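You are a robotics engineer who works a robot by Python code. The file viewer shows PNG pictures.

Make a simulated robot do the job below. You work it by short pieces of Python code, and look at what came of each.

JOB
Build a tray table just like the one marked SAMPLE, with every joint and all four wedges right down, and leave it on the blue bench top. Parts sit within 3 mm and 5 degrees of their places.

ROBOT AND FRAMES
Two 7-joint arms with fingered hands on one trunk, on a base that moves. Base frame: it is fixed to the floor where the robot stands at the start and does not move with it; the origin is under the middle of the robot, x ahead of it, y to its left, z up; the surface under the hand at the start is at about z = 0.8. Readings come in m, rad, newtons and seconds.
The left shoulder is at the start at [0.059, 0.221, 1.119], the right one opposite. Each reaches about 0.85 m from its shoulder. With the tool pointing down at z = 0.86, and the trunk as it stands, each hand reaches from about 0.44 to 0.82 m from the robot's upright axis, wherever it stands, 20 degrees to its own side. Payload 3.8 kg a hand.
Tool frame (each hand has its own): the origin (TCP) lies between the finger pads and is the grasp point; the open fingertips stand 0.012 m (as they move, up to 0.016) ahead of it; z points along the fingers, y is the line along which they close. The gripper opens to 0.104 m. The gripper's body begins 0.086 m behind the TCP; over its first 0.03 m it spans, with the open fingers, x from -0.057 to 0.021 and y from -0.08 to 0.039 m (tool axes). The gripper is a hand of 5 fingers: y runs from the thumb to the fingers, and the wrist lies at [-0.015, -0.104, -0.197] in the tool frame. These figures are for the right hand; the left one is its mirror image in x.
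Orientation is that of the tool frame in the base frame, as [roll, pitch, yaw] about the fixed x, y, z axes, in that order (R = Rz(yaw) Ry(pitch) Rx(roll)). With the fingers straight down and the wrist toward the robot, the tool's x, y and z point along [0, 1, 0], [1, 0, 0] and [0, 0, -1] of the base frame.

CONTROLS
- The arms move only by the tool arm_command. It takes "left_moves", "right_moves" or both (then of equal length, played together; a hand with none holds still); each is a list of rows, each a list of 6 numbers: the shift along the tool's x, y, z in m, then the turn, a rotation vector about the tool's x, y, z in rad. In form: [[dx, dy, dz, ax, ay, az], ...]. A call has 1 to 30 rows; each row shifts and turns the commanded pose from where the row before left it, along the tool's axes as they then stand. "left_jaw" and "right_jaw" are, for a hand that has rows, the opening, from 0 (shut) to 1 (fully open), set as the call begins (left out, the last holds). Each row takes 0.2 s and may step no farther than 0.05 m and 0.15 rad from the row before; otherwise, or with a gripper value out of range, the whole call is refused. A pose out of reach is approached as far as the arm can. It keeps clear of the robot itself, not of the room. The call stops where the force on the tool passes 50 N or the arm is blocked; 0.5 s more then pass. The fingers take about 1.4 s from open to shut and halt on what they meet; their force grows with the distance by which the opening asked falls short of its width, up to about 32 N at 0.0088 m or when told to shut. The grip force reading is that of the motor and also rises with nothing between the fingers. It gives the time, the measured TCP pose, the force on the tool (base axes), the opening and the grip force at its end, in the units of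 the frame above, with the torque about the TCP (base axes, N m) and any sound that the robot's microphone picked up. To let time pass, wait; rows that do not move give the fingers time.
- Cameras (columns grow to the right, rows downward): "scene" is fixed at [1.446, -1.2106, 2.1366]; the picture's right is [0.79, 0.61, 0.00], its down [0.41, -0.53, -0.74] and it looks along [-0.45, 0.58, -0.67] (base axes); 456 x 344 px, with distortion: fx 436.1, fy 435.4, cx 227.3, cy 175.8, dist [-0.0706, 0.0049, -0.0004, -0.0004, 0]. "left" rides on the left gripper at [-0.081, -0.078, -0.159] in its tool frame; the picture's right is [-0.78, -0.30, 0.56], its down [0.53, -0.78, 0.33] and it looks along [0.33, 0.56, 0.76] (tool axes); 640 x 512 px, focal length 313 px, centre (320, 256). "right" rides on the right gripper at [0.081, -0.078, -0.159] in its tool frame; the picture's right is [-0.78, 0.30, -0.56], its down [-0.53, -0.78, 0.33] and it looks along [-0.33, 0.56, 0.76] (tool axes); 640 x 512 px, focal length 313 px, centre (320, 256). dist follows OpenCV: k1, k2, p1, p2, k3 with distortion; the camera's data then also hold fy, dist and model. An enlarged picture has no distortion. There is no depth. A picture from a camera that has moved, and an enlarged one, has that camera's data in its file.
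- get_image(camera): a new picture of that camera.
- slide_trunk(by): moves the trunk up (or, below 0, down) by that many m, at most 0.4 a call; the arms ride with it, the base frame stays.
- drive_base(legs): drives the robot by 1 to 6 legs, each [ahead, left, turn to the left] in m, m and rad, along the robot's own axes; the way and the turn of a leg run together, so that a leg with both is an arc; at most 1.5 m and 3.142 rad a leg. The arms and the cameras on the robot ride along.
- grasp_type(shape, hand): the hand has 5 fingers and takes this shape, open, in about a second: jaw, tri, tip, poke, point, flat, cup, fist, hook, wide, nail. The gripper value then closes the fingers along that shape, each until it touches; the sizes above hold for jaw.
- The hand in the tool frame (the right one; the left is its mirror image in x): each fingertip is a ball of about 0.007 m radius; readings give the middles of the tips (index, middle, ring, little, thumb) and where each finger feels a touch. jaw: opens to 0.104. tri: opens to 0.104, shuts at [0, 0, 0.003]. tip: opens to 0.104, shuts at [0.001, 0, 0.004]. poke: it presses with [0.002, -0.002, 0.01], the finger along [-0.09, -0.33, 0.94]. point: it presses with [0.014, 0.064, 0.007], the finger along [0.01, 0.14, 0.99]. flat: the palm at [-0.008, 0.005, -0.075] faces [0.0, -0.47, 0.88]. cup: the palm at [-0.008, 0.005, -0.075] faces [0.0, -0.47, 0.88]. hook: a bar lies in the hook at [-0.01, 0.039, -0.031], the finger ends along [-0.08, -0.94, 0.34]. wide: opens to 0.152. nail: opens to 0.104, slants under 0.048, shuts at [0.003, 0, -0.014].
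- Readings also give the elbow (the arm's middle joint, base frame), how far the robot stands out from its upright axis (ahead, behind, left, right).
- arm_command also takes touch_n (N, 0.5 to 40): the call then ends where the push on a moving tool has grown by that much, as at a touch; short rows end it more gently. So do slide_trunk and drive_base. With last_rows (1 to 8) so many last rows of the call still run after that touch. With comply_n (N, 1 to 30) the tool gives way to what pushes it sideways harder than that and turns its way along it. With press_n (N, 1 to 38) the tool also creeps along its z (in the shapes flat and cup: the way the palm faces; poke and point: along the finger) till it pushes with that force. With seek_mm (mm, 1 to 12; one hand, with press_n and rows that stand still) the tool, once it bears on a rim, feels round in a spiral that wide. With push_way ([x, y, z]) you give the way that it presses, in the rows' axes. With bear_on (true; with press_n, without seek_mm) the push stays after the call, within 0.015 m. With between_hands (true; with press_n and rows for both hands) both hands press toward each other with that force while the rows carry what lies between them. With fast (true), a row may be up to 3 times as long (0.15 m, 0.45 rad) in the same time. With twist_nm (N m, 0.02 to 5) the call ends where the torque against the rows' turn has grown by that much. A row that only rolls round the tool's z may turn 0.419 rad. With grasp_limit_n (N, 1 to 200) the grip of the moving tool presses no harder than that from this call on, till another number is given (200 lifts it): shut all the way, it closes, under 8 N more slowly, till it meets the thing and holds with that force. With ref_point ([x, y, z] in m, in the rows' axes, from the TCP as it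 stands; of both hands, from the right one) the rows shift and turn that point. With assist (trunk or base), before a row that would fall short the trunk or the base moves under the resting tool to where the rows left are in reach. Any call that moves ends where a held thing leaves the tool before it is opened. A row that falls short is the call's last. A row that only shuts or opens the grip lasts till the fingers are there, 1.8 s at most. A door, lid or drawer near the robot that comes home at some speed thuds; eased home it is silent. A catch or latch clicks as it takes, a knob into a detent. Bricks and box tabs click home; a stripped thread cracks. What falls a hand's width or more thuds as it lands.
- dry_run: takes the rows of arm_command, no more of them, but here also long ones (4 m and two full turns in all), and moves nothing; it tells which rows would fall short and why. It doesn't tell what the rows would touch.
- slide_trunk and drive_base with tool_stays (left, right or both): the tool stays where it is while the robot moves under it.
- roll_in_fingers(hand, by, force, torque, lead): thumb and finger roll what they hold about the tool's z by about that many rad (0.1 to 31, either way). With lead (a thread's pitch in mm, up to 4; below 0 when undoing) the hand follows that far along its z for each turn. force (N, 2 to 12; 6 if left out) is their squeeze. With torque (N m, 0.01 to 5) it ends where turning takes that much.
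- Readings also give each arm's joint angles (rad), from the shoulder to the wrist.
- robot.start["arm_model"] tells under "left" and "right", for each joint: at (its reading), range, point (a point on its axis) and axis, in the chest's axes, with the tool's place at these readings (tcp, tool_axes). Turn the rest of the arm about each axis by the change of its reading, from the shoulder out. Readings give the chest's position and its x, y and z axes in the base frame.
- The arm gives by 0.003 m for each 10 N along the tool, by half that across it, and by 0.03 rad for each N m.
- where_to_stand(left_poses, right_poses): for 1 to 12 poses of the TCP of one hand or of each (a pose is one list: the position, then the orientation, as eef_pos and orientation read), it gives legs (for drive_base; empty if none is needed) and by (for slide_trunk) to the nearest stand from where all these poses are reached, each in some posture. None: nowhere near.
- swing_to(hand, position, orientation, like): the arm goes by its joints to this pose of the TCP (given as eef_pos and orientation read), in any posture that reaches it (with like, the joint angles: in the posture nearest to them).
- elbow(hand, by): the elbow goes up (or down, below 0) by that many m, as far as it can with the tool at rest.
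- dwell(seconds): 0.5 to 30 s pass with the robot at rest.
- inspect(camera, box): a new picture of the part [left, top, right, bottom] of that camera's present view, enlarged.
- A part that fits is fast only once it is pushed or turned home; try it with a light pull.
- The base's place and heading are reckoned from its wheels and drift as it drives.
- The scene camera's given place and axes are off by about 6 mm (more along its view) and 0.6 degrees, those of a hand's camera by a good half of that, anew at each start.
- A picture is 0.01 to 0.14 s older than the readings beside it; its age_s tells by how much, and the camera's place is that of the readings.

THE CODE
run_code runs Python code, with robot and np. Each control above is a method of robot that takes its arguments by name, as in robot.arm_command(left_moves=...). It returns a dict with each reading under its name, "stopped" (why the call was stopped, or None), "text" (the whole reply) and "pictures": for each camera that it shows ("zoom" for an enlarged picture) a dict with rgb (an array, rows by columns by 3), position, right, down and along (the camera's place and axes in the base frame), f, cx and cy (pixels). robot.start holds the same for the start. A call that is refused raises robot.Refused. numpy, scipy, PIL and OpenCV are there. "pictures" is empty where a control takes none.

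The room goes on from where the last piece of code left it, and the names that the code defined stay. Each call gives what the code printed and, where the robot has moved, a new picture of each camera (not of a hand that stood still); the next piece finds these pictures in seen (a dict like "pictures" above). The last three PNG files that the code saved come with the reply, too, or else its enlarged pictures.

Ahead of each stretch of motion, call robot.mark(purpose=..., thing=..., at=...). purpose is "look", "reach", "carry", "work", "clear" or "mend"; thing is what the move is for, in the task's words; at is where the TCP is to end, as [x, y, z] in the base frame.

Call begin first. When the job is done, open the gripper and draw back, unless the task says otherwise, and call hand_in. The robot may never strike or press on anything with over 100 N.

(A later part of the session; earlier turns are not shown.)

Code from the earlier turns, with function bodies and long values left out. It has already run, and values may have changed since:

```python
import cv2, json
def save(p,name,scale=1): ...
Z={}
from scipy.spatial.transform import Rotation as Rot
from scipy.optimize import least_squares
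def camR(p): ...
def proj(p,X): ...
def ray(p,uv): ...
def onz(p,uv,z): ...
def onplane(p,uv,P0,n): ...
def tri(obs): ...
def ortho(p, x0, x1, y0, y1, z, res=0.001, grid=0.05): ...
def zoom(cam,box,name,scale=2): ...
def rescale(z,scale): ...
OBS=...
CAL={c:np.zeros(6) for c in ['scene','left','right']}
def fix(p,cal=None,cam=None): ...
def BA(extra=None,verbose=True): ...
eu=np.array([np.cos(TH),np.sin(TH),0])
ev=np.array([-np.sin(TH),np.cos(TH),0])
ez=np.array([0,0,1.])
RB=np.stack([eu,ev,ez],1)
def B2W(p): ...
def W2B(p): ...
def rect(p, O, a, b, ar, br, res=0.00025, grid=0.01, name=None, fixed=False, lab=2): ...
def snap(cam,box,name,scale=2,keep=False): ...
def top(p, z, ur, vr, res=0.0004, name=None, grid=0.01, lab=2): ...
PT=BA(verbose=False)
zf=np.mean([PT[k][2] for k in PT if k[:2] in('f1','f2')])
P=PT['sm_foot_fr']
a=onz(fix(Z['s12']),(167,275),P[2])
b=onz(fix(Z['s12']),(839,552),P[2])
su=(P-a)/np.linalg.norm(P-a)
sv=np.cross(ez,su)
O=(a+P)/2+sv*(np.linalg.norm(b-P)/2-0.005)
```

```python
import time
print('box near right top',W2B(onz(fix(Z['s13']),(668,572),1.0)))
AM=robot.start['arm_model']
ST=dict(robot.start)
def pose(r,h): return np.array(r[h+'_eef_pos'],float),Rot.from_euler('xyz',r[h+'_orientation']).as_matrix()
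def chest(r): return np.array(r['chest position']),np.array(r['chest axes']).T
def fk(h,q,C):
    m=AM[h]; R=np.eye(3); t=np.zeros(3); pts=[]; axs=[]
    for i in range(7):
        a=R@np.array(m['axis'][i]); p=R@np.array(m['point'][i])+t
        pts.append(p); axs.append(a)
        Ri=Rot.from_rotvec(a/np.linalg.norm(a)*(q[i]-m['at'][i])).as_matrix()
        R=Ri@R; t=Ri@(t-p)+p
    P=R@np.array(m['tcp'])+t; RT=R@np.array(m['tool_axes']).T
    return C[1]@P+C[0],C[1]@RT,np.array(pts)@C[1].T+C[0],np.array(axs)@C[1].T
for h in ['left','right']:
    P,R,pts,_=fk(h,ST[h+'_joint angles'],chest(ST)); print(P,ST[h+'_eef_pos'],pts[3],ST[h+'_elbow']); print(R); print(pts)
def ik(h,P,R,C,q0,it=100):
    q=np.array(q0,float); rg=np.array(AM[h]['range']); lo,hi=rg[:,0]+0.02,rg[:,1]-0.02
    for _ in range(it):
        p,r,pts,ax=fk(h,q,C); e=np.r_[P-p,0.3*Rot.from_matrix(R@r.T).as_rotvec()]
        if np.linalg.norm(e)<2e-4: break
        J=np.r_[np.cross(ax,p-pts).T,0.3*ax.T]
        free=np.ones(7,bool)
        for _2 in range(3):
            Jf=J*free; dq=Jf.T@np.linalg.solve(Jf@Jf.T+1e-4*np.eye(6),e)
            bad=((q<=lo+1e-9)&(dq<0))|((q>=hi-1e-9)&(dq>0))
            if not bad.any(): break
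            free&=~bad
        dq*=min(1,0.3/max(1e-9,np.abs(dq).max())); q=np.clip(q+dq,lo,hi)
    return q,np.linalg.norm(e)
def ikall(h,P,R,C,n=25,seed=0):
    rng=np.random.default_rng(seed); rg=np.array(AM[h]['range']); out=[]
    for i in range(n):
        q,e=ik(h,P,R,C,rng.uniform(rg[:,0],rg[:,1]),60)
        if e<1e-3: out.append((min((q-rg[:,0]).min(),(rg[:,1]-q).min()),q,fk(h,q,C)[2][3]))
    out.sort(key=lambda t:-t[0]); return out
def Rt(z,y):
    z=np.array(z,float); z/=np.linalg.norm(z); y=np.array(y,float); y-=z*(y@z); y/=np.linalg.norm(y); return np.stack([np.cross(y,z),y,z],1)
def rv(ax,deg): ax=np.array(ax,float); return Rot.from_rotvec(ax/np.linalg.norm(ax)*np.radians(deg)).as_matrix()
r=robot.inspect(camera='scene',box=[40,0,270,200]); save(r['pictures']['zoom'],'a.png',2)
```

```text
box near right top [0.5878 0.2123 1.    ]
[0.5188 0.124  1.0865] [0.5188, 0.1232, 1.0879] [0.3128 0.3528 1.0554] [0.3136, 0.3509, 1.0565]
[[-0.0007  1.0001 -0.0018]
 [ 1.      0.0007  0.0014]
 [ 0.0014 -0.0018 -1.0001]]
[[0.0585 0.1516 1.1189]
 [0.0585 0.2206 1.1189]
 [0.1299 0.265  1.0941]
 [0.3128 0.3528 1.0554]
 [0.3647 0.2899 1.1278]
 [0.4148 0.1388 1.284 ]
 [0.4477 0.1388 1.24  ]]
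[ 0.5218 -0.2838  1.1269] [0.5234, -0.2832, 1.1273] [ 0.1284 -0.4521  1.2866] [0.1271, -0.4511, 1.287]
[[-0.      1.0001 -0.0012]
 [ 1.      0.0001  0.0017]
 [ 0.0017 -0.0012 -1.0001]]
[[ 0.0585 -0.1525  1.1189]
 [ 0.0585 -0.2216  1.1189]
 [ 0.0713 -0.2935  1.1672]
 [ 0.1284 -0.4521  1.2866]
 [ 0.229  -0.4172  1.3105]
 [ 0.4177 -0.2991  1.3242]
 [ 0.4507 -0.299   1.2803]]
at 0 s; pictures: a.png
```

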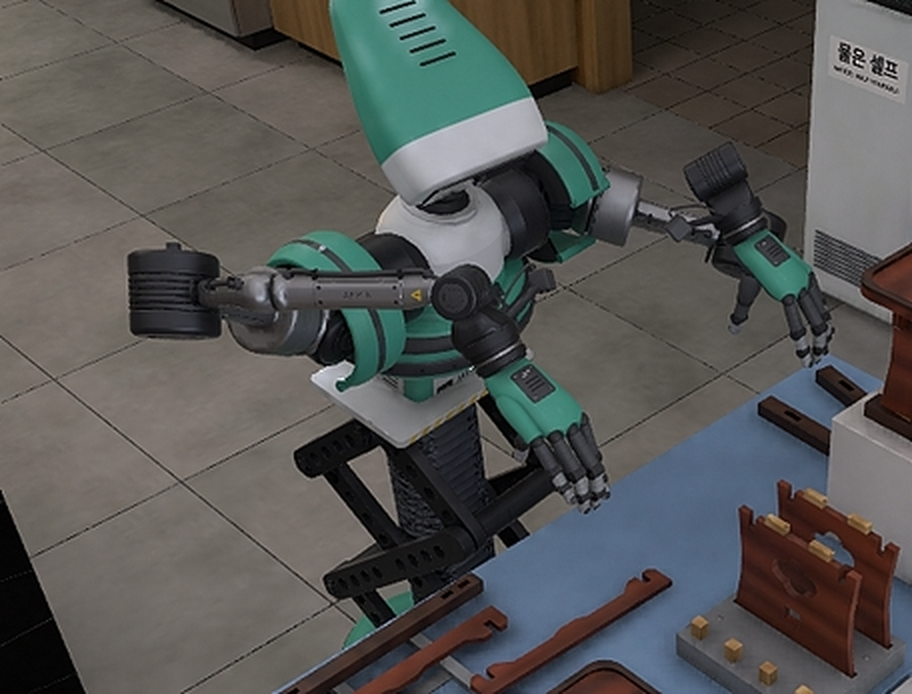

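```python
C0=chest(ST)
def Rdown(yaw=0,tilt=0,pitch=0):
    # yaw: heading of tool y in the bench frame (deg); tilt: about tool y; pitch: about tool x
    return RB@rv(ez,yaw)@Rt([0,0,-1],[1,0,0])@rv([1,0,0],pitch)@rv([0,1,0],tilt)
def show(nm,h,p,R,C=None,k=3):
    o=ikall(h,B2W(p),R,C or C0,14)
    print(nm,h,'z_b',RB.T@R[:,2],'n',len(o))
    for m,q,e in o[:k]: print('    m %.2f'%m,np.round(q,2),'elbow',np.round(e,2))
show('foot2 pick','left',(0.449,0.474,0.817),Rdown(-103.5,25))
show('foot2 pick','left',(0.449,0.474,0.817),Rdown(-103.5,0))
show('foot2 place','left',(0.431,0.06,0.817),Rdown(-92.4,25))
show('panelA pick','left',(0.718,-0.001,0.98),Rdown(-90,30))
show('panelA pick','left',(0.718,-0.001,0.98),Rdown(-90,15))
show('panelA place','left',(0.4425,0.366,0.98),Rdown(-92.4,30))
show('panelA place','left',(0.4425,0.366,0.98),Rdown(-92.4,15))
show('panelA above','left',(0.4425,0.366,1.02),Rdown(-92.4,30))
show('str pick','right',(0.344,-0.45,0.83),Rdown(1,25))
show('str ins','right',(0.435,0.15,0.876),Rdown(-2.4,25))
show('str take','left',(0.44,0.29,0.876),Rdown(-2.4,0))
show('panelB pick','right',(0.718,0.069,0.98),Rdown(90,-20))
show('panelB place','right',(0.431,0.06,0.98),Rdown(87.6,-20))
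```

```text
foot2 pick left z_b [ 0.4109 -0.0987 -0.9063] n 8
    m 0.65 [ 1.11  1.3  -1.1   1.27 -0.91  1.36  0.85] elbow [0.15 0.49 1.07]
    m 0.36 [ 0.59  1.01 -0.18  1.27  1.76 -1.64 -2.16] elbow [0.15 0.46 0.98]
    m 0.20 [ 0.57  0.83  0.05  1.27 -1.62  1.8   0.99] elbow [0.16 0.44 0.95]
foot2 pick left z_b [ 0.  0. -1.] n 7
    m 0.15 [ 1.87  0.15  2.23  0.93 -1.94 -1.76 -2.86] elbow [0.34 0.29 1.14]
    m 0.09 [ 1.07  0.87 -0.61  0.93  1.59 -1.92 -1.97] elbow [0.23 0.43 1.01]
    m 0.05 [-1.1   2.32  0.47  0.93 -0.26  1.47  0.83] elbow [0.26 0.43 1.15]
foot2 place left z_b [ 0.4222 -0.0177 -0.9063] n 8
    m 0.40 [ 0.48  0.44 -0.57  2.12 -2.25  1.35  2.12] elbow [0.16 0.33 0.87]
    m 0.40 [ 0.7   0.67 -0.83  2.12  1.03 -1.13 -0.86] elbow [0.2  0.39 0.92]
    m 0.14 [ 2.02  0.72 -2.23  2.11 -1.93  0.31  2.86] elbow [0.29 0.4  1.17]
panelA pick left z_b [ 0.5    0.    -0.866] n 2
    m 0.38 [ 1.83 -0.02 -1.63  0.55 -1.01  0.93  1.7 ] elbow [0.35 0.18 1.14]
    m 0.35 [ 1.69 -0.05 -1.15  0.55  1.62 -1.05 -1.39] elbow [0.35 0.18 1.11]
panelA pick left z_b [ 0.2588  0.     -0.9659] n 0
panelA place left z_b [ 0.4996 -0.0209 -0.866 ] n 8
    m 0.63 [ 0.5   1.41 -0.12  1.88 -1.08  1.25  1.55] elbow [0.1  0.51 1.08]
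    m 0.63 [ 0.51  1.42 -0.14  1.88  2.08 -1.24 -1.59] elbow [0.1  0.51 1.08]
    m 0.56 [ 0.47  1.17  0.06  1.88 -1.28  1.45  1.64] elbow [0.12 0.49 1.02]
panelA place left z_b [ 0.2586 -0.0108 -0.9659] n 8
    m 0.57 [-0.58  1.84  0.78  1.7  -0.75  1.25  1.53] elbow [0.14 0.5  1.18]
    m 0.43 [-0.72  1.81  0.95  1.7  -0.8   1.28  1.56] elbow [0.14 0.5  1.16]
    m 0.37 [ 0.91  1.15 -0.36  1.7   1.9  -1.64 -1.36] elbow [0.17 0.48 1.04]
panelA above left z_b [ 0.4996 -0.0209 -0.866 ] n 8
    m 0.65 [-0.13  1.67  0.47  1.86 -0.82  1.15  1.48] elbow [0.1  0.51 1.15]
    m 0.63 [ 0.68  1.34 -0.15  1.86 -1.11  1.38  1.64] elbow [0.12 0.5  1.07]
    m 0.56 [-0.59  1.63  0.96  1.86 -0.88  1.19  1.52] elbow [0.1  0.51 1.14]
str pick right z_b [-0.0074  0.4226 -0.9063] n 8
    m 0.46 [ 2.51  0.54  2.08  1.99 -1.63 -1.23 -2.12] elbow [ 0.24 -0.39  1.27]
    m 0.20 [-0.07  0.31  1.14  1.99 -1.97  1.8   2.79] elbow [ 0.   -0.33  0.85]
    m 0.19 [-0.14  0.34  1.12  1.99 -1.91  1.74  2.82] elbow [-0.01 -0.34  0.86]
str ins right z_b [ 0.0177  0.4222 -0.9063] n 4
    m 0.45 [ 1.68  0.39 -1.73  2.06  0.66 -1.31  2.15] elbow [ 0.34 -0.31  1.1 ]
    m 0.05 [ 1.05  0.33 -1.2   2.06 -2.81  1.57 -1.46] elbow [ 0.29 -0.29  0.95]
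    m 0.02 [ 1.    0.31 -1.16  2.06 -2.84  1.58 -1.51] elbow [ 0.28 -0.28  0.93]
str take left z_b [ 0.  0. -1.] n 5
    m 0.25 [ 0.53  1.16 -0.41  2.27 -2.28  1.28 -2.47] elbow [0.13 0.48 1.01]
    m 0.25 [ 0.36  0.86 -0.16  2.27 -2.41  1.48 -2.67] elbow [0.12 0.44 0.93]
    m 0.25 [-0.3   2.32  0.14  2.27  0.96 -0.48  1.42] elbow [0.18 0.43 1.28]
panelB pick right z_b [ 0.342  -0.     -0.9397] n 5
    m 0.53 [ 1.84  0.13 -1.6   0.59 -1.08  1.04  1.93] elbow [ 0.35 -0.23  1.15]
    m 0.52 [ 1.75  0.12 -1.32  0.6   1.78 -1.11 -1.18] elbow [ 0.35 -0.23  1.13]
    m 0.29 [ 1.52 -0.11 -0.26  0.6  -2.41  1.39  1.86] elbow [ 0.35 -0.18  1.08]
panelB place right z_b [ 0.3417 -0.0143 -0.9397] n 3
    m 0.33 [ 1.22  0.57 -0.89  2.18  1.12 -1.44 -0.18] elbow [ 0.29 -0.36  1.01]
    m 0.04 [ 2.77  0.42 -2.42  2.18 -1.12  0.25  2.96] elbow [ 0.22 -0.32  1.34]
    m 0.02 [-0.58  2.55  0.93  2.18  1.69 -0.47  0.01] elbow [ 0.25 -0.37  1.29]
at 0 s; pictures: none, as the robot has not moved
```

```python
from scipy.ndimage import map_coordinates, gaussian_filter1d, uniform_filter1d
from matplotlib.path import Path as MPath
```

```text
Traceback (most recent call last):
  File "code15", line 3, in <module>
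    from matplotlib.path import Path as MPath
ModuleNotFoundError: No module named 'matplotlib'
at 0 s; pictures: none, as the robot has not moved
```

```python
from scipy.ndimage import map_coordinates, gaussian_filter1d, uniform_filter1d
def inpoly(loops,Q):
    ins=np.zeros(len(Q),bool)
    for L in loops:
        A=L; Bq=np.roll(L,-1,0)
        c=((A[None,:,1]>Q[:,None,1])!=(Bq[None,:,1]>Q[:,None,1]))
        with np.errstate(all='ignore'):
            xi=A[None,:,0]+(Q[:,None,1]-A[None,:,1])*(Bq[None,:,0]-A[None,:,0])/(Bq[None,:,1]-A[None,:,1])
        ins^=((c&(Q[:,None,0]<xi)).sum(1)%2==1)
    return ins
class Prism:
    def __init__(s,loops,ax,lo,hi,fit=True):
        s.loops=[np.array(L,float)/1000 for L in loops]; s.ax=ax; s.o=[i for i in range(3) if i!=ax]; s.lo,s.hi=lo/1000,hi/1000; s.fit=fit
    def P(s,q,w):
        X=np.zeros(3); X[s.o]=q; X[s.ax]=w; return X
    def edges(s):
        E=[]
        for L in s.loops:
            n=len(L)
            for i in range(n):
                a,b,c=L[i-1],L[i],L[(i+1)%n]
                for w in (s.lo,s.hi): E.append((s.P(b,w),s.P(c,w)))
                d1=(b-a)/np.linalg.norm(b-a); d2=(c-b)/np.linalg.norm(c-b)
                if d1@d2<0.8: E.append((s.P(b,s.lo),s.P(b,s.hi)))
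        return E
    def hits(s,X,C):
        D=C-X; ln=np.linalg.norm(D,axis=1); e=0.0007/ln; hit=np.zeros(len(X),bool)
        with np.errstate(all='ignore'):
            for w in (s.lo,s.hi):
                t=(w-X[:,s.ax])/D[:,s.ax]; Q=(X+t[:,None]*D)[:,s.o]
                hit|=(t>e)&(t<1)&inpoly(s.loops,np.nan_to_num(Q))
            for L in s.loops:
                A=L; E=np.roll(L,-1,0)-L; x=X[:,s.o]; d=D[:,s.o]
                den=d[:,None,0]*E[None,:,1]-d[:,None,1]*E[None,:,0]; W=A[None]-x[:,None]
                t=(W[...,0]*E[None,:,1]-W[...,1]*E[None,:,0])/den; u=(W[...,0]*d[:,None,1]-W[...,1]*d[:,None,0])/den
                w=X[:,None,s.ax]+t*D[:,None,s.ax]
                hit|=((t>e[:,None])&(t<1)&(u>=0)&(u<=1)&(w>s.lo)&(w<s.hi)).any(1)
        return hit
def rc(cx,cy,w,h): return [(cx-w/2,cy-h/2),(cx+w/2,cy-h/2),(cx+w/2,cy+h/2),(cx-w/2,cy+h/2)]
def sym(half): return half+[(-x,y) for x,y in half[::-1]]
def rrect(w,h,r,n=6):
    o=[]
    for k,(sx,sy) in enumerate([(1,1),(-1,1),(-1,-1),(1,-1)]):
        for a in np.linspace(0,np.pi/2,n+1)+k*np.pi/2: o.append((sx*(w/2-r)+r*np.cos(a),sy*(h/2-r)+r*np.sin(a)))
    return o
M={}
def mkpanel(T=9.4,H=171.5,TL=14,BW=98):
    half=[(BW,0),(87.7,H-101),(87.7,H-56),(93.6,H),(79.3,H),(77.8,H-2),(77.8,H-20),(66.3,H-20),(66.3,H-2),(64.8,H)]
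    return [Prism([sym(half),rc(0,H-120.3,25.4,21.4)],1,-T/2,T/2)]+[Prism([rc(x,H+5.5,30,11)],1,-T/2,T/2) for x in(-35,35)]+[Prism([rc(x,-TL/2,30,TL)],1,-T/2,T/2) for x in(-55,55)]
M['panel']=mkpanel()
M['foot']=[Prism([rc(0,0,230,30),rc(-55,0,31,10.5),rc(55,0,31,10.5)],2,-21.5,0)]
M['str']=[Prism([rc(0,0,24,333)]+[rc(0,y,8.7,16.6) for y in(-149,-121,121,149)],2,-10,10)]+[Prism([rc(0,y,21.5,6)],2,-8.7,8.7,False) for y in(-169.5,169.5)]
M['apron']=[Prism([sym([(160,0),(160,-31),(151,-40),(141.5,-40),(140.2,-38),(140.2,-20),(129.8,-20),(129.8,-38),(128.5,-40),(113,-40),(95,-26),(30,-26),(15,-32)])],0,-5,5)]
M['top']=[Prism([rrect(260,360,35)]+[rc(x,y,30.8,10.6) for x in(-35,35) for y in(-135,135)],2,-12,0),Prism([rrect(260,360,35),rrect(240,340,25)],2,0,7,False)]
M['wedge']=[Prism([rc(0,0,18,18)],2,0,22)]
M['box']=[Prism([rc(0,0,248,340)],2,-197,0)]
M['rack']=[Prism([rc(0,0,218.5,189.5)],2,-34,0)]
def samples(model,sp=0.004,allp=False):
    X=[];T=[]
    for pr in model:
        if not(pr.fit or allp): continue
        for a,b in pr.edges():
            L=np.linalg.norm(b-a)
            if L<0.005 and not allp: continue
            n=max(1,int((L-0.002)/sp)+1); m=0 if allp else 0.0015/L
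            for t in m+(1-2*m)*(np.arange(n)+0.5)/n: X.append(a+t*(b-a)); T.append((b-a)/L)
    return np.array(X),np.array(T)
W={}   # name -> (model key, P, R)
def handcaps(h,P,R,tips=None):
    sx=1 if h=='right' else -1
    f=lambda v:P+R@np.array([v[0]*sx,v[1],v[2]])
    wr=f((-0.015,-0.104,-0.197)); caps=[(f((-0.016,-0.035,-0.115)),wr,0.038),(f((0.002,0.018,-0.083)),f((-0.04,0.018,-0.09)),0.02),(f((0.081,-0.078,-0.159)),f((0.081,-0.078,-0.159)),0.027)]
    if tips is not None:
        for i,t in enumerate(tips):
            tp=P+R@np.array(t); 
            if i<4:
                b=f(([0.012,-0.008,-0.028,-0.047][i],0.018,-0.083)); mid=(tp+b)/2+R[:,1]*0.012*(1-min(1,abs(t[1])/0.06)*0.5)
                caps+=[(tp,mid,0.0085),(mid,b,0.011)]
            else:
                b=f((0.0,-0.052,-0.10)); mid=0.55*tp+0.45*b-R[:,1]*0.006; caps+=[(tp,mid,0.0095),(mid,b,0.017)]
    return caps
def segdist(A,Bq,a,b):
    # distance between many segments A-Bq and one a-b
    d1=Bq-A; d2=b-a; r=A-a; aa=(d1*d1).sum(1)+1e-12; e=d2@d2+1e-12; f=r@d2; c=(d1*r).sum(1); bb=d1@d2
    s=np.clip((bb*f-c*e)/(aa*e-bb*bb+1e-15),0,1); t=np.clip((bb*s+f)/e,0,1); s=np.clip((bb*t-c)/aa,0,1)
    return np.linalg.norm(A+s[:,None]*d1-(a+t[:,None]*d2),axis=1)
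def visible(Xw,q,parts,st=None):
    C=q['position']; vis=((Xw-C)@q['along'])>0.03
    uv=proj(q,Xw); hh,ww=q['rgb'].shape[:2]; vis&=(uv[:,0]>4)&(uv[:,0]<ww-5)&(uv[:,1]>4)&(uv[:,1]<hh-5)
    for mk,P,R in parts:
        for pr in M[mk]:
            i=np.where(vis)[0]
            if len(i): vis[i[pr.hits((Xw[i]-P)@R,(C-P)@R)]]=False
    if st is not None:
        for h in('left','right'):
            P,R=pose(st,h); caps=handcaps(h,P,R,st[h+'_fingertips'])
            caps.append((caps[0][1],np.array(st[h+'_elbow']),0.03))
            for k,(a,b,r) in enumerate(caps):
                if k==2 and q['cam']==h: continue
                vis&=segdist(Xw,np.tile(C,(len(Xw),1)),a,b)>r+0.002
    return vis
def snap(cam,box,name,scale=2,keep=False):
    global ST
    r=robot.inspect(camera=cam,box=[int(b) for b in box]); z=rescale(r['pictures']['zoom'],scale); z['cam']=cam; z['st']=dict(ST); z['st'].pop('pictures',None); Z[name]=z
    if keep: save(z,name+'.png')
    return z
def camnow(cam):
    p=robot.get_image(camera=cam)['pictures'][cam]; p=dict(p); p['cam']=cam; return p
def snap_at(cam,pts,name,margin=0.012,scale=2,keep=False):
    p=fix(camnow(cam)); pts=np.atleast_2d(pts); d=(pts-p['position'])@p['along']; pts=pts[d>0.03]; uv=proj(p,pts); m=margin*p['f']/d[d>0.03].mean()
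    hh,ww=p['rgb'].shape[:2]; lo=np.maximum(uv.min(0)-m,0); hi=np.minimum(uv.max(0)+m,[ww,hh])
    if (hi-lo).min()<2: return None
    c=(lo+hi)/2; w=min(ww,max(hi[0]-lo[0],(hi[1]-lo[1])*ww/hh,ww/8)); h_=w*hh/ww
    c=np.clip(c,[w/2,h_/2],[ww-w/2,hh-h_/2])
    return snap(cam,[c[0]-w/2,c[1]-h_/2,c[0]+w/2,c[1]+h_/2],name,scale,keep)
def corners(name):
    mk,P,R=W[name]; X,_=samples(M[mk],0.05,True); return X@R.T+P
def edgefind(q,Xw,Tw,rad):
    d=(Xw-q['position'])@q['along']; uv=proj(q,Xw); t=proj(q,Xw+Tw*0.001)-uv; tl=np.linalg.norm(t,axis=1); t/=tl[:,None]+1e-9; n=np.stack([-t[:,1],t[:,0]],1)
    if 'lg' not in q: q['lg']=np.log(cv2.GaussianBlur(q['rgb'].astype(np.float32),(0,0),1.0)+25)
    ppm=q['f']/d; K=41; s=np.linspace(-1,1,K)[None]*np.maximum(rad*ppm,4)[:,None]; prof=0
    for k in(-1,-0.5,0,0.5,1):
        G=uv[:,None]+s[...,None]*n[:,None]+(k*1.2*tl)[:,None,None]*t[:,None]
        prof=prof+np.stack([map_coordinates(q['lg'][...,c],[G[...,1],G[...,0]],order=1,mode='nearest') for c in range(3)],-1)/5
    g=np.linalg.norm(np.gradient(prof,axis=1),axis=2)/(s[:,1]-s[:,0])[:,None]; g=gaussian_filter1d(g,0.8,axis=1)
    pk=np.zeros_like(g,bool); pk[:,1:-1]=(g[:,1:-1]>=g[:,:-2])&(g[:,1:-1]>g[:,2:])
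    sc=np.where(pk,np.sqrt(g)*np.exp(-np.linspace(-1,1,K)**2*1.0)[None],0); i=np.clip(sc.argmax(1),1,K-2); a=np.arange(len(i))
    den=g[a,i-1]-2*g[a,i]+g[a,i+1]; off=np.where(den<0,0.5*(g[a,i-1]-g[a,i+1])/np.minimum(den,-1e-9),0)
    so=s[a,i]+np.clip(off,-1,1)*(s[:,1]-s[:,0]); ok=(sc.max(1)>0)&(g[a,i]>0.012)&(tl>0.25*ppm*0.001)
    return uv+so[:,None]*n,n,ok,np.clip(g[a,i]/0.06,0.2,1),ppm
def fitpart(name,views,sig=(0.01,0.01,0.01,0.1,0.1,0.1),rads=(0.003,0.002,0.0012,0.0008),pts=(),sel=None,quiet=False):
    mk,P0,R0=W[name]; X,T=samples(M[mk]); 
    if sel is not None: k=sel(X); X,T=X[k],T[k]
    v=np.zeros(6); Q=[fix(Z[n]) for n in views]; PQ=[(fix(Z[n]),np.array(x)/1000,np.array(uv,float)) for n,x,uv in pts]
    ps=lambda v:(P0+R0@v[:3],R0@Rot.from_rotvec(v[3:]).as_matrix())
    def rp(v):
        P,R=ps(v); r=[v/np.array(sig)]
        for q,x,uv in PQ: xw=P+R@x; r.append((proj(q,xw)-uv)*((xw-q['position'])@q['along'])/q['f']/0.0003)
        return np.concatenate(r)
    if PQ: v=least_squares(rp,v,x_scale=0.001).x
    info=''
    for rad in rads:
        P,R=ps(v); W[name]=(mk,P,R); D=[]
        for q in Q:
            vis=visible(X@R.T+P,q,W.values(),q.get('st')); x=X[vis]
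            if len(x)==0: D.append(None); continue
            uv,n,ok,w,ppm=edgefind(q,x@R.T+P,T[vis]@R.T,rad); D.append((q,x[ok],uv[ok],n[ok],w[ok],ppm[ok]))
        def res(v,parts=False):
            P,R=ps(v); r=[((proj(d[0],d[1]@R.T+P)-d[2])*d[3]).sum(1)/d[5]*1000 if d else np.zeros(0) for d in D]
            if parts: return r
            c=rad*1000/4
            return np.concatenate([np.sign(x)*c*np.sqrt(np.log1p((x/c)**2))*d[4]/0.5 for x,d in zip(r,D) if d]+[rp(v)])
        v=least_squares(res,v,x_scale=0.001).x
        info=[(n,len(r),round(float(np.median(np.abs(r))),2) if len(r) else None) for n,r in zip(views,res(v,True))]
    P,R=ps(v); W[name]=(mk,P,R); 
    if rads: LASTD[name]=D
    if not quiet: print(name,'B',W2B(P),'rpy',np.round(np.degrees(Rot.from_matrix(RB.T@R).as_euler('xyz')),2),info)
    return P,R
LASTD={}
def overlay(view,names,fn=None,crop=None,gam=0.7,scale=1):
    q=fix(Z[view]); im=(255*(q['rgb']/255.)**gam).astype(np.uint8).copy()
    for nm in names:
        mk,P,R=W[nm]; X,_=samples(M[mk],0.002,True); Xw=X@R.T+P; vis=visible(Xw,q,W.values(),q.get('st'))
        for u in proj(q,Xw[vis]): cv2.circle(im,(int(u[0]*16),int(u[1]*16)),16,(0,255,0),-1,cv2.LINE_AA,4)
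    if crop: im=im[crop[1]:crop[3],crop[0]:crop[2]]
    if fn: save(im,fn+'.png',scale)
    return im
def Rz(deg): return RB@rv(ez,deg)
ZB=0.8033
W['box']=('box',B2W((0.712,0.381,1.0)),Rz(0)); W['rack']=('rack',B2W((0.7177,-0.0058,0.8378)),Rz(0))
W['pA']=('panel',B2W((0.718,-0.001,0.8245)),Rz(0)); W['pB']=('panel',B2W((0.718,0.069,0.8245)),Rz(0))
W['f1']=('foot',B2W((0.4433,0.3657,0.8248)),Rz(-2.4)); W['f2']=('foot',B2W((0.4495,0.473,0.8248)),Rz(-13.0))
W['str']=('str',B2W((0.3430,-0.3765,0.8270)),Rz(1.0))
W['a1']=('apron',B2W((0.5122,-0.1723,0.815)),RB@rv([1,0,0],-2.4)@rv([0,1,0],90))
W['a2']=('apron',B2W((0.3875,-0.381,0.8215)),RB@rv([0,1,0],-90))
W['top']=('top',B2W((0.698,-0.366,0.8325)),Rz(0))
for n in Z: Z[n]['st']=ST
snap('left',[0,0,640,512],'lf'); snap('right',[0,0,640,512],'rf')
snap_at('scene',corners('a1'),'s15')
fitpart('pA',['s9','r1','l4']); fitpart('pB',['s9','r1','l4'])
flat=(0.01,0.01,0.003,0.002,0.002,0.1)
fitpart('f1',['s13','l5','lf'],flat); fitpart('f2',['s13','l5','lf'],flat)
fitpart('a1',['s15','r2']); fitpart('a2',['s10','r2']); fitpart('top',['s11','rf'],flat); fitpart('str',['s10'],(0.01,0.01,0.0003,0.002,0.002,0.1))
overlay('r1',['pA','pB'],'a',scale=0.8); overlay('s10',['str','a2','a1'],'b'); overlay('l5',['f1','f2'],'c',scale=0.7);
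```

```text
pA B [ 0.7175 -0.0011  0.8242] rpy [-0.05  0.11  0.04] [('s9', 342, 0.21), ('r1', 329, 0.18), ('l4', 323, 0.18)]
pB B [0.7176 0.0691 0.8242] rpy [0.07 0.07 0.02] [('s9', 265, 0.2), ('r1', 283, 0.22), ('l4', 312, 0.18)]
f1 B [0.4432 0.3664 0.8246] rpy [ 0.01  0.03 -2.02] [('s13', 142, 0.25), ('l5', 74, 0.18), ('lf', 78, 0.53)]
f2 B [0.4494 0.4734 0.8249] rpy [ -0.01  -0.01 -12.34] [('s13', 108, 0.18), ('l5', 41, 0.28), ('lf', 40, 0.61)]
a1 B [ 0.5123 -0.1723  0.8157] rpy [-76.86  87.33 -76.82] [('s15', 308, 0.17), ('r2', 250, 0.16)]
a2 B [ 0.3881 -0.3814  0.8223] rpy [-60.05 -89.92  60.13] [('s10', 340, 0.14), ('r2', 86, 0.16)]
top B [ 0.6984 -0.3662  0.834 ] rpy [ 0.03 -0.23  0.02] [('s11', 406, 0.4), ('rf', 271, 0.42)]
str B [ 0.3425 -0.3761  0.8269] rpy [ 0.01 -0.03  1.07] [('s10', 327, 0.14)]
at 0 s; pictures: a.png, b.png, c.png
```

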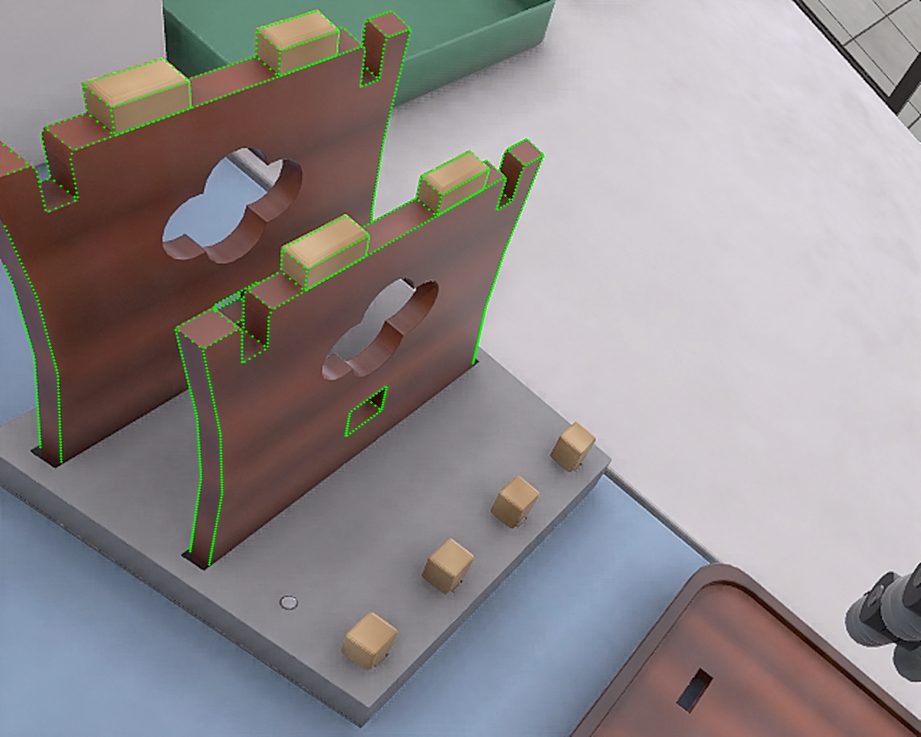

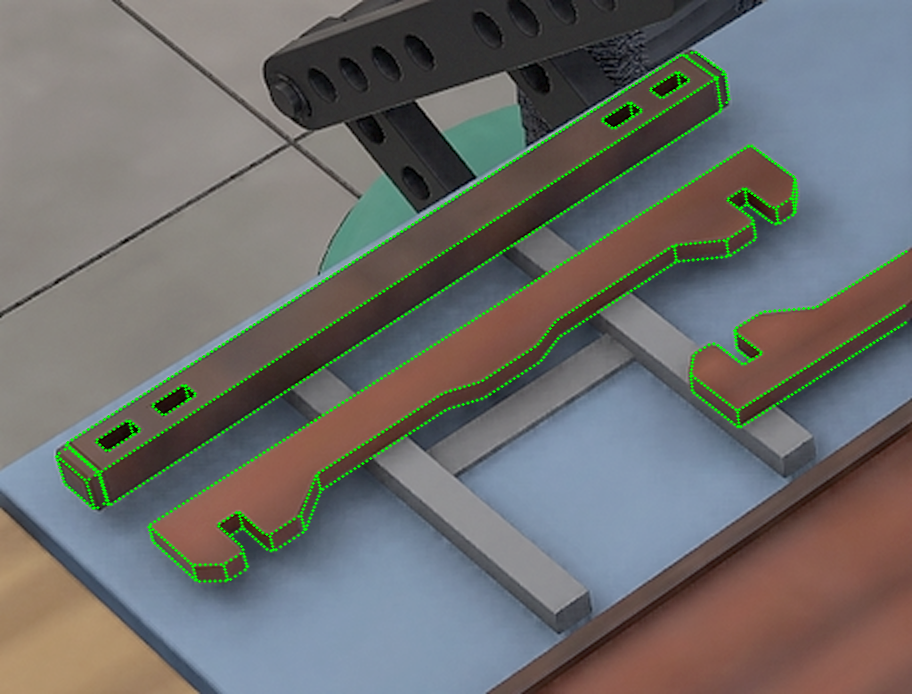

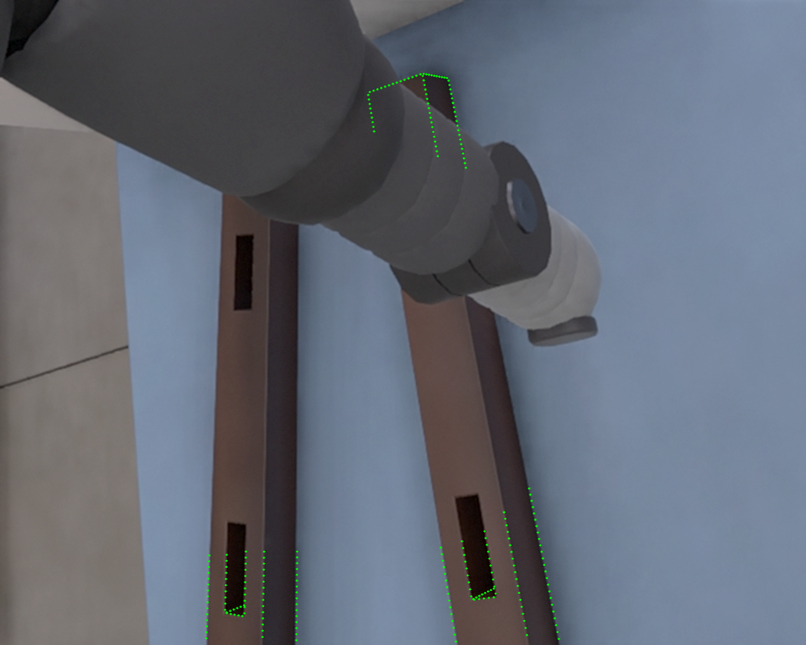

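```python
def handcaps(h,P,R,tips=None):
    sx=1 if h=='right' else -1
    f=lambda v:P+R@np.array([v[0]*sx,v[1],v[2]])
    wr=f((-0.015,-0.104,-0.197)); caps=[(f((-0.016,-0.035,-0.115)),wr,0.036),(f((0.002,0.016,-0.083)),f((-0.04,0.016,-0.09)),0.02),(f((0.081,-0.078,-0.159)),f((0.081,-0.078,-0.159)),0.027)]
    if tips is not None:
        for i,t in enumerate(tips):
            tp=P+R@np.array(t)
            if i<4:
                b=f(([0.012,-0.008,-0.028,-0.047][i],0.018,-0.08)); mid=(tp+b)/2+R[:,1]*0.012*(1.2-min(1,abs(t[1])/0.06)*0.5)
                caps+=[(tp,mid,0.0085),(mid,b,0.011)]
            else:
                b=f((0.004,-0.028,-0.10)); mid=0.55*tp+0.45*b-R[:,1]*0.004; caps+=[(tp,mid,0.0095),(mid,b,0.017)]
    return caps
def drawcaps(view,h,fn):
    q=fix(Z[view]); st=q['st']; im=q['rgb'].copy(); P,R=pose(st,h)
    for k,(a,b,r) in enumerate(handcaps(h,P,R,st[h+'_fingertips'])):
        for t in np.linspace(0,1,4):
            x=a+t*(b-a); d=(x-q['position'])@q['along']
            if d>0.03: u=proj(q,x); cv2.circle(im,(int(u[0]),int(u[1])),int(r*q['f']/d),(255,255,0),1)
    save(im,fn+'.png',0.6)
drawcaps('lf','left','a')
def interp(wps,P0,R0,step=0.045,rstep=0.135,w=2.0,n=None):
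    # wps: (P,R[,step]) ; corners are rounded, speed ramps in and out
    Ps=[P0];Rs=[R0];T=[0]
    for wp in wps:
        s=wp[2] if len(wp)>2 else step
        d=max(np.linalg.norm(wp[0]-Ps[-1])/s,np.linalg.norm(Rot.from_matrix(Rs[-1].T@wp[1]).as_rotvec())/rstep,1e-3)
        Ps.append(np.array(wp[0],float)); Rs.append(wp[1]); T.append(T[-1]+d)
    from scipy.spatial.transform import Slerp
    sl=Slerp(T,Rot.from_matrix(Rs)); Ps=np.array(Ps); tot=T[-1]+w
    N=n or int(np.ceil(tot)); out=[]
    for k in range(1,N+1):
        t=np.clip(k*tot/N-np.linspace(0,w,21),0,T[-1])
        out.append((np.array([np.interp(t,T,Ps[:,i]).mean() for i in range(3)]),sl(t).mean().as_matrix()))
    return out
def torows(path,P0,R0):
    rows=[]
    for P,R in path:
        rows.append([float(x) for x in np.r_[R0.T@(P-P0),Rot.from_matrix(R0.T@R).as_rotvec()]]); P0,R0=P,R
    return rows
BOX={'bench':((0.296,-0.58,0.7),(0.85,0.58,0.8033)),'box':((0.588,0.21,0.8),(0.836,0.55,1.0)),'sample':((0.60,0.205,1.0),(0.865,0.575,1.215)),'rack':((0.608,-0.10,0.8),(0.827,0.089,0.838)),'div':((0.55,-1.0,0.8),(0.95,-0.585,1.0))}
def tipsat(h,op,shape='jaw'):
    o=np.array([[0.006,0.059,0.003],[-0.011,0.059,0.004],[-0.028,0.06,0],[-0.043,0.057,-0.019],[0,-0.06,0.002]]); s=np.array([[0.006,0.007,0.004],[-0.011,0.007,0.004],[-0.027,0.008,0],[-0.042,0.01,-0.012],[0,-0.008,0.003]])
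    t=s+(o-s)*op; t[:,0]*=1 if h=='right' else -1; return t
def armspheres(h,P,R,pts,tips):
    caps=handcaps(h,P,R,tips)+[(pts[5],pts[5],0.042),(pts[5],pts[3],0.028),(pts[3],pts[3],0.06),(pts[3],pts[1],0.05)]
    nm=['palm','knuckles','cam']+['i','i','m','m','r','r','l','l','th','th']+['wrist','forearm','elbow','upper']
    S=[];N=[]
    for (a,b,r),n_ in zip(caps,nm):
        for t in np.linspace(0,1,max(1,int(np.linalg.norm(b-a)/r*1.5)+1)): S.append(np.r_[a+t*(b-a),r]); N.append(n_)
    return np.array(S),N
def partdist(S,name):
    mk,P,R=W[name]; X=(S[:,:3]-P)@R; best=np.full(len(S),9.)
    for pr in M[mk]:
        L=pr.loops[0]; q=X[:,pr.o]; A=L; E=np.roll(L,-1,0)-L
        t=np.clip(((q[:,None]-A[None])*E[None]).sum(2)/(E*E).sum(1)[None],0,1); d2=np.linalg.norm(q[:,None]-A[None]-t[...,None]*E[None],axis=2).min(1)
        d2=np.where(inpoly([L],q),0,d2); dw=np.maximum(np.maximum(pr.lo-X[:,pr.ax],X[:,pr.ax]-pr.hi),0); best=np.minimum(best,np.hypot(d2,dw))
    return best-S[:,3]
def check(paths,op={},skip=(),st=None,q0=None,C=None,thr=0.025):
    st=st or ST; C=C or chest(st); q={h:np.array((q0 or {}).get(h,st[h+'_joint angles'])) for h in('left','right')}; worst={}; N=max(len(p) for p in paths.values()); mm={h:9 for h in paths}; er={h:0 for h in paths}
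    for k in range(N):
        SS={}
        for h in('left','right'):
            if h in paths:
                P,R=paths[h][min(k,len(paths[h])-1)]; q[h],e=ik(h,P,R,C,q[h],30); er[h]=max(er[h],e); rg=np.array(AM[h]['range']); mm[h]=min(mm[h],(q[h]-rg[:,0]).min(),(rg[:,1]-q[h]).min())
            else: P,R=fk(h,q[h],C)[:2]
            tips=tipsat(h,op[h]) if h in op else np.array(st[h+'_fingertips'])
            S,Nn=armspheres(h,P,R,fk(h,q[h],C)[2],tips); SS[h]=(S,Nn)
            if h not in paths: continue
            Xb=S[:,:3]@RB
            ds={b:np.linalg.norm(np.maximum(np.maximum(np.array(lo)-Xb,Xb-np.array(hi)),0),axis=1)-S[:,3] for b,(lo,hi) in BOX.items()}
            ds.update({n:partdist(S,n) for n in W if n not in skip and n not in('box','rack')})
            for b,d in ds.items():
                i=d.argmin()
                if d[i]<worst.get((h,b),(9,))[0]: worst[(h,b)]=(round(float(d[i]),3),Nn[i],k)
        (A,Na),(Bq,Nb)=SS['left'],SS['right']; d=np.linalg.norm(A[:,None,:3]-Bq[None,:,:3],axis=2)-A[:,None,3]-Bq[None,:,3]; i,j=np.unravel_index(d.argmin(),d.shape)
        if d[i,j]<worst.get(('L','R'),(9,))[0]: worst[('L','R')]=(round(float(d[i,j]),3),Na[i]+'/'+Nb[j],k)
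    print('rows',N,'ikerr',{h:round(e,4) for h,e in er.items()},'margin',{h:round(float(m),2) for h,m in mm.items()},{h:np.round(q[h],2).tolist() for h in paths})
    print('  close:',{k:v for k,v in worst.items() if v[0]<thr})
    return q
def plan(left=None,right=None,st=None,**kw):
    st=st or ST; wp={h:w for h,w in(('left',left),('right',right)) if w}
    n=max(len(interp(w,*pose(st,h),**kw)) for h,w in wp.items()); kw['n']=kw.get('n') or n
    return {h:interp(w,*pose(st,h),**kw) for h,w in wp.items()}
def dry(paths):
    k=int(np.ceil(max(len(p) for p in paths.values())/30))
    a={h+'_moves':torows(p[::-1][::k][::-1],*pose(ST,h)) for h,p in paths.items()}
    r=robot.dry_run(**a); print('DRY',r['text'][:700]); return r
HELD={}
def upd(r):
    global ST
    ST={k:v for k,v in r.items() if k!='pictures'}
    for h,(n,p,R_) in HELD.items():
        P,R=pose(ST,h); W[n]=(W[n][0],P+R@p,R@R_)
def hold(h,n):
    P,R=pose(ST,h); HELD[h]=(n,R.T@(W[n][1]-P),R.T@W[n][2])
def rep(hs=('left','right'),extra=False):
    for h in hs:
        P,R=pose(ST,h); print(h,'B',W2B(P),'F',RB.T@np.array(ST[h+'_contact_force']),'T',np.round(RB.T@np.array(ST[h+'_ft_torque']),2),'op',ST[h+'_opening'],'grip',ST[h+'_grip_force'],'q',np.round(ST[h+'_joint angles'],2))
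    known=('time','left_','right_','trunk travel','robot x','stands out','chest')
    print('t',ST['time'],'stopped',ST['stopped'],[l for l in ST['text'].split('\n') if l and (not l.startswith(known) or 'touch' in l)])
def go(paths,quiet=False,**kw):
    N=max(len(p) for p in paths.values()); rows={h:torows(p,*pose(ST,h)) for h,p in paths.items()}; nc=int(np.ceil(N/30)); sz=int(np.ceil(N/nc))
    for c in range(nc):
        r=robot.arm_command(**{h+'_moves':rw[c*sz:(c+1)*sz] for h,rw in rows.items()},**kw); upd(r)
        if r['stopped']: break
    if not quiet:
        rep(list(paths))
        for h,p in paths.items():
            P,R=pose(ST,h); print('  err',h,np.round(RB.T@(P-p[-1][0])*1000,1),'mm',np.round(np.degrees(RB.T@Rot.from_matrix(R@p[-1][1].T).as_rotvec()),2),'deg')
    return r
def still(h,n=1,**kw):
    r=robot.arm_command(**{h+'_moves':[[0]*6]*n},**kw); upd(r); rep([h]); return r
Rg=Rdown(-102.3,20); Pg=W['f2'][1]+np.array([0,0,-0.006])
pa=plan(left=[(B2W((0.44,0.42,0.96)),Rdown(-90,20)),(Pg+[0,0,0.07],Rg)])
check(pa,{'left':0.55}); dry(pa);
```

```text
rows 17 ikerr {'left': np.float64(0.0)} margin {'left': 0.02} {'left': [0.76, 1.02, -0.2, 1.3, 1.74, -1.8, -1.96]}
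  close: {}
DRY every row is in reach
left fingertips at the last pose, as now bent (base frame): [[0.478, 0.367, 0.884], [0.493, 0.361, 0.889], [0.506, 0.356, 0.899], [0.514, 0.356, 0.922], [0.52, 0.477, 0.887]]
at 0 s; pictures: scene, a.png
```

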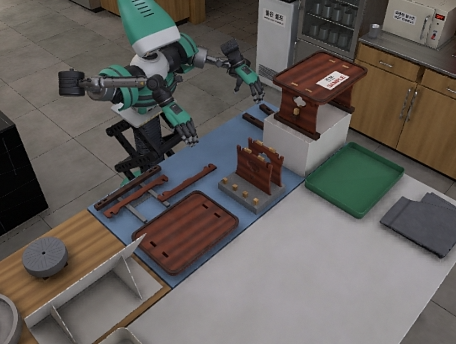

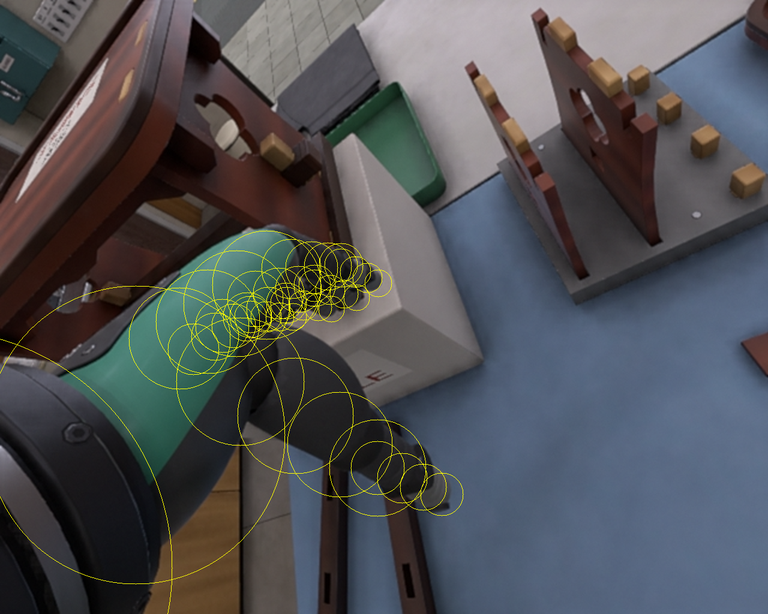

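```python
robot.mark(purpose='reach',thing='foot of the tray table',at=Pg.tolist())
go(pa,left_jaw=0.55)
snap('left',[0,0,640,512],'L1',2,keep=True)
print(ST['text'])
```

```text
left B [0.4511 0.4743 0.8887] F [-0.5421  0.3408 -0.2   ] T [ 0.03  0.03 -0.03] op 0.0559 grip 0.1 q [ 0.81  1.1  -0.33  1.3   1.84 -1.74 -1.97]
t 4.0 stopped None ["left joints allow a turn about the tool's z of: [1.222, -5.061]"]
  err left [ 1.7  0.9 -0.2] mm [ 0.06 -0.13  0.04] deg
time: 4.0
left_eef_pos: [0.5019, 0.4202, 0.8887]
left_orientation: [-3.14, -0.351, -0.328]
left_contact_force: [-0.5, 0.4, -0.2]
left_ft_torque: [0.03, 0.03, -0.03]
left_opening: 0.0559
left_grip_force: 0.1
left_shape: jaw
left_fingertips: [[-0.006, 0.0354, 0.0039], [0.0109, 0.035, 0.0036], [0.027, 0.0363, 0.0001], [0.0416, 0.038, -0.012], [-0.0001, -0.0361, 0.0031]]
left_joint angles: [0.806, 1.103, -0.33, 1.299, 1.838, -1.735, -1.974]
left_elbow: [0.1667, 0.4744, 1.0229]
right_eef_pos: [0.5234, -0.2833, 1.1271]
right_orientation: [3.141, 0.001, 1.571]
right_contact_force: [-0.4, -0.3, 0.4]
right_ft_torque: [-0.01, 0.02, 0.01]
right_opening: 0.1036
right_grip_force: 0.0
right_shape: jaw
right_fingertips: [[0.0058, 0.0578, 0.003], [-0.011, 0.0585, 0.0045], [-0.0278, 0.0581, -0.0001], [-0.0427, 0.0567, -0.0189], [-0.0001, -0.0589, 0.0016]]
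right_joint angles: [-0.084, 2.18, 0.585, 1.85, 1.84, -1.094, 0.639]
right_elbow: [0.1271, -0.4511, 1.287]
left joints allow a turn about the tool's z of: [1.222, -5.061]
trunk travel left (down, up): [-0.2, 0.256]
robot x, y, heading: [-0.0017, 0.0015, 0.004]
stands out: [0.599, 0.316, 0.588, 0.531]
chest position: [0.02, 0.0009, 1.1245]
chest axes: [[0.9849, 0.0, -0.1731], [0.0, 1.0, 0.0], [0.1731, 0.0, 0.9849]]
at 4 s; pictures: scene, left, L1.png
```

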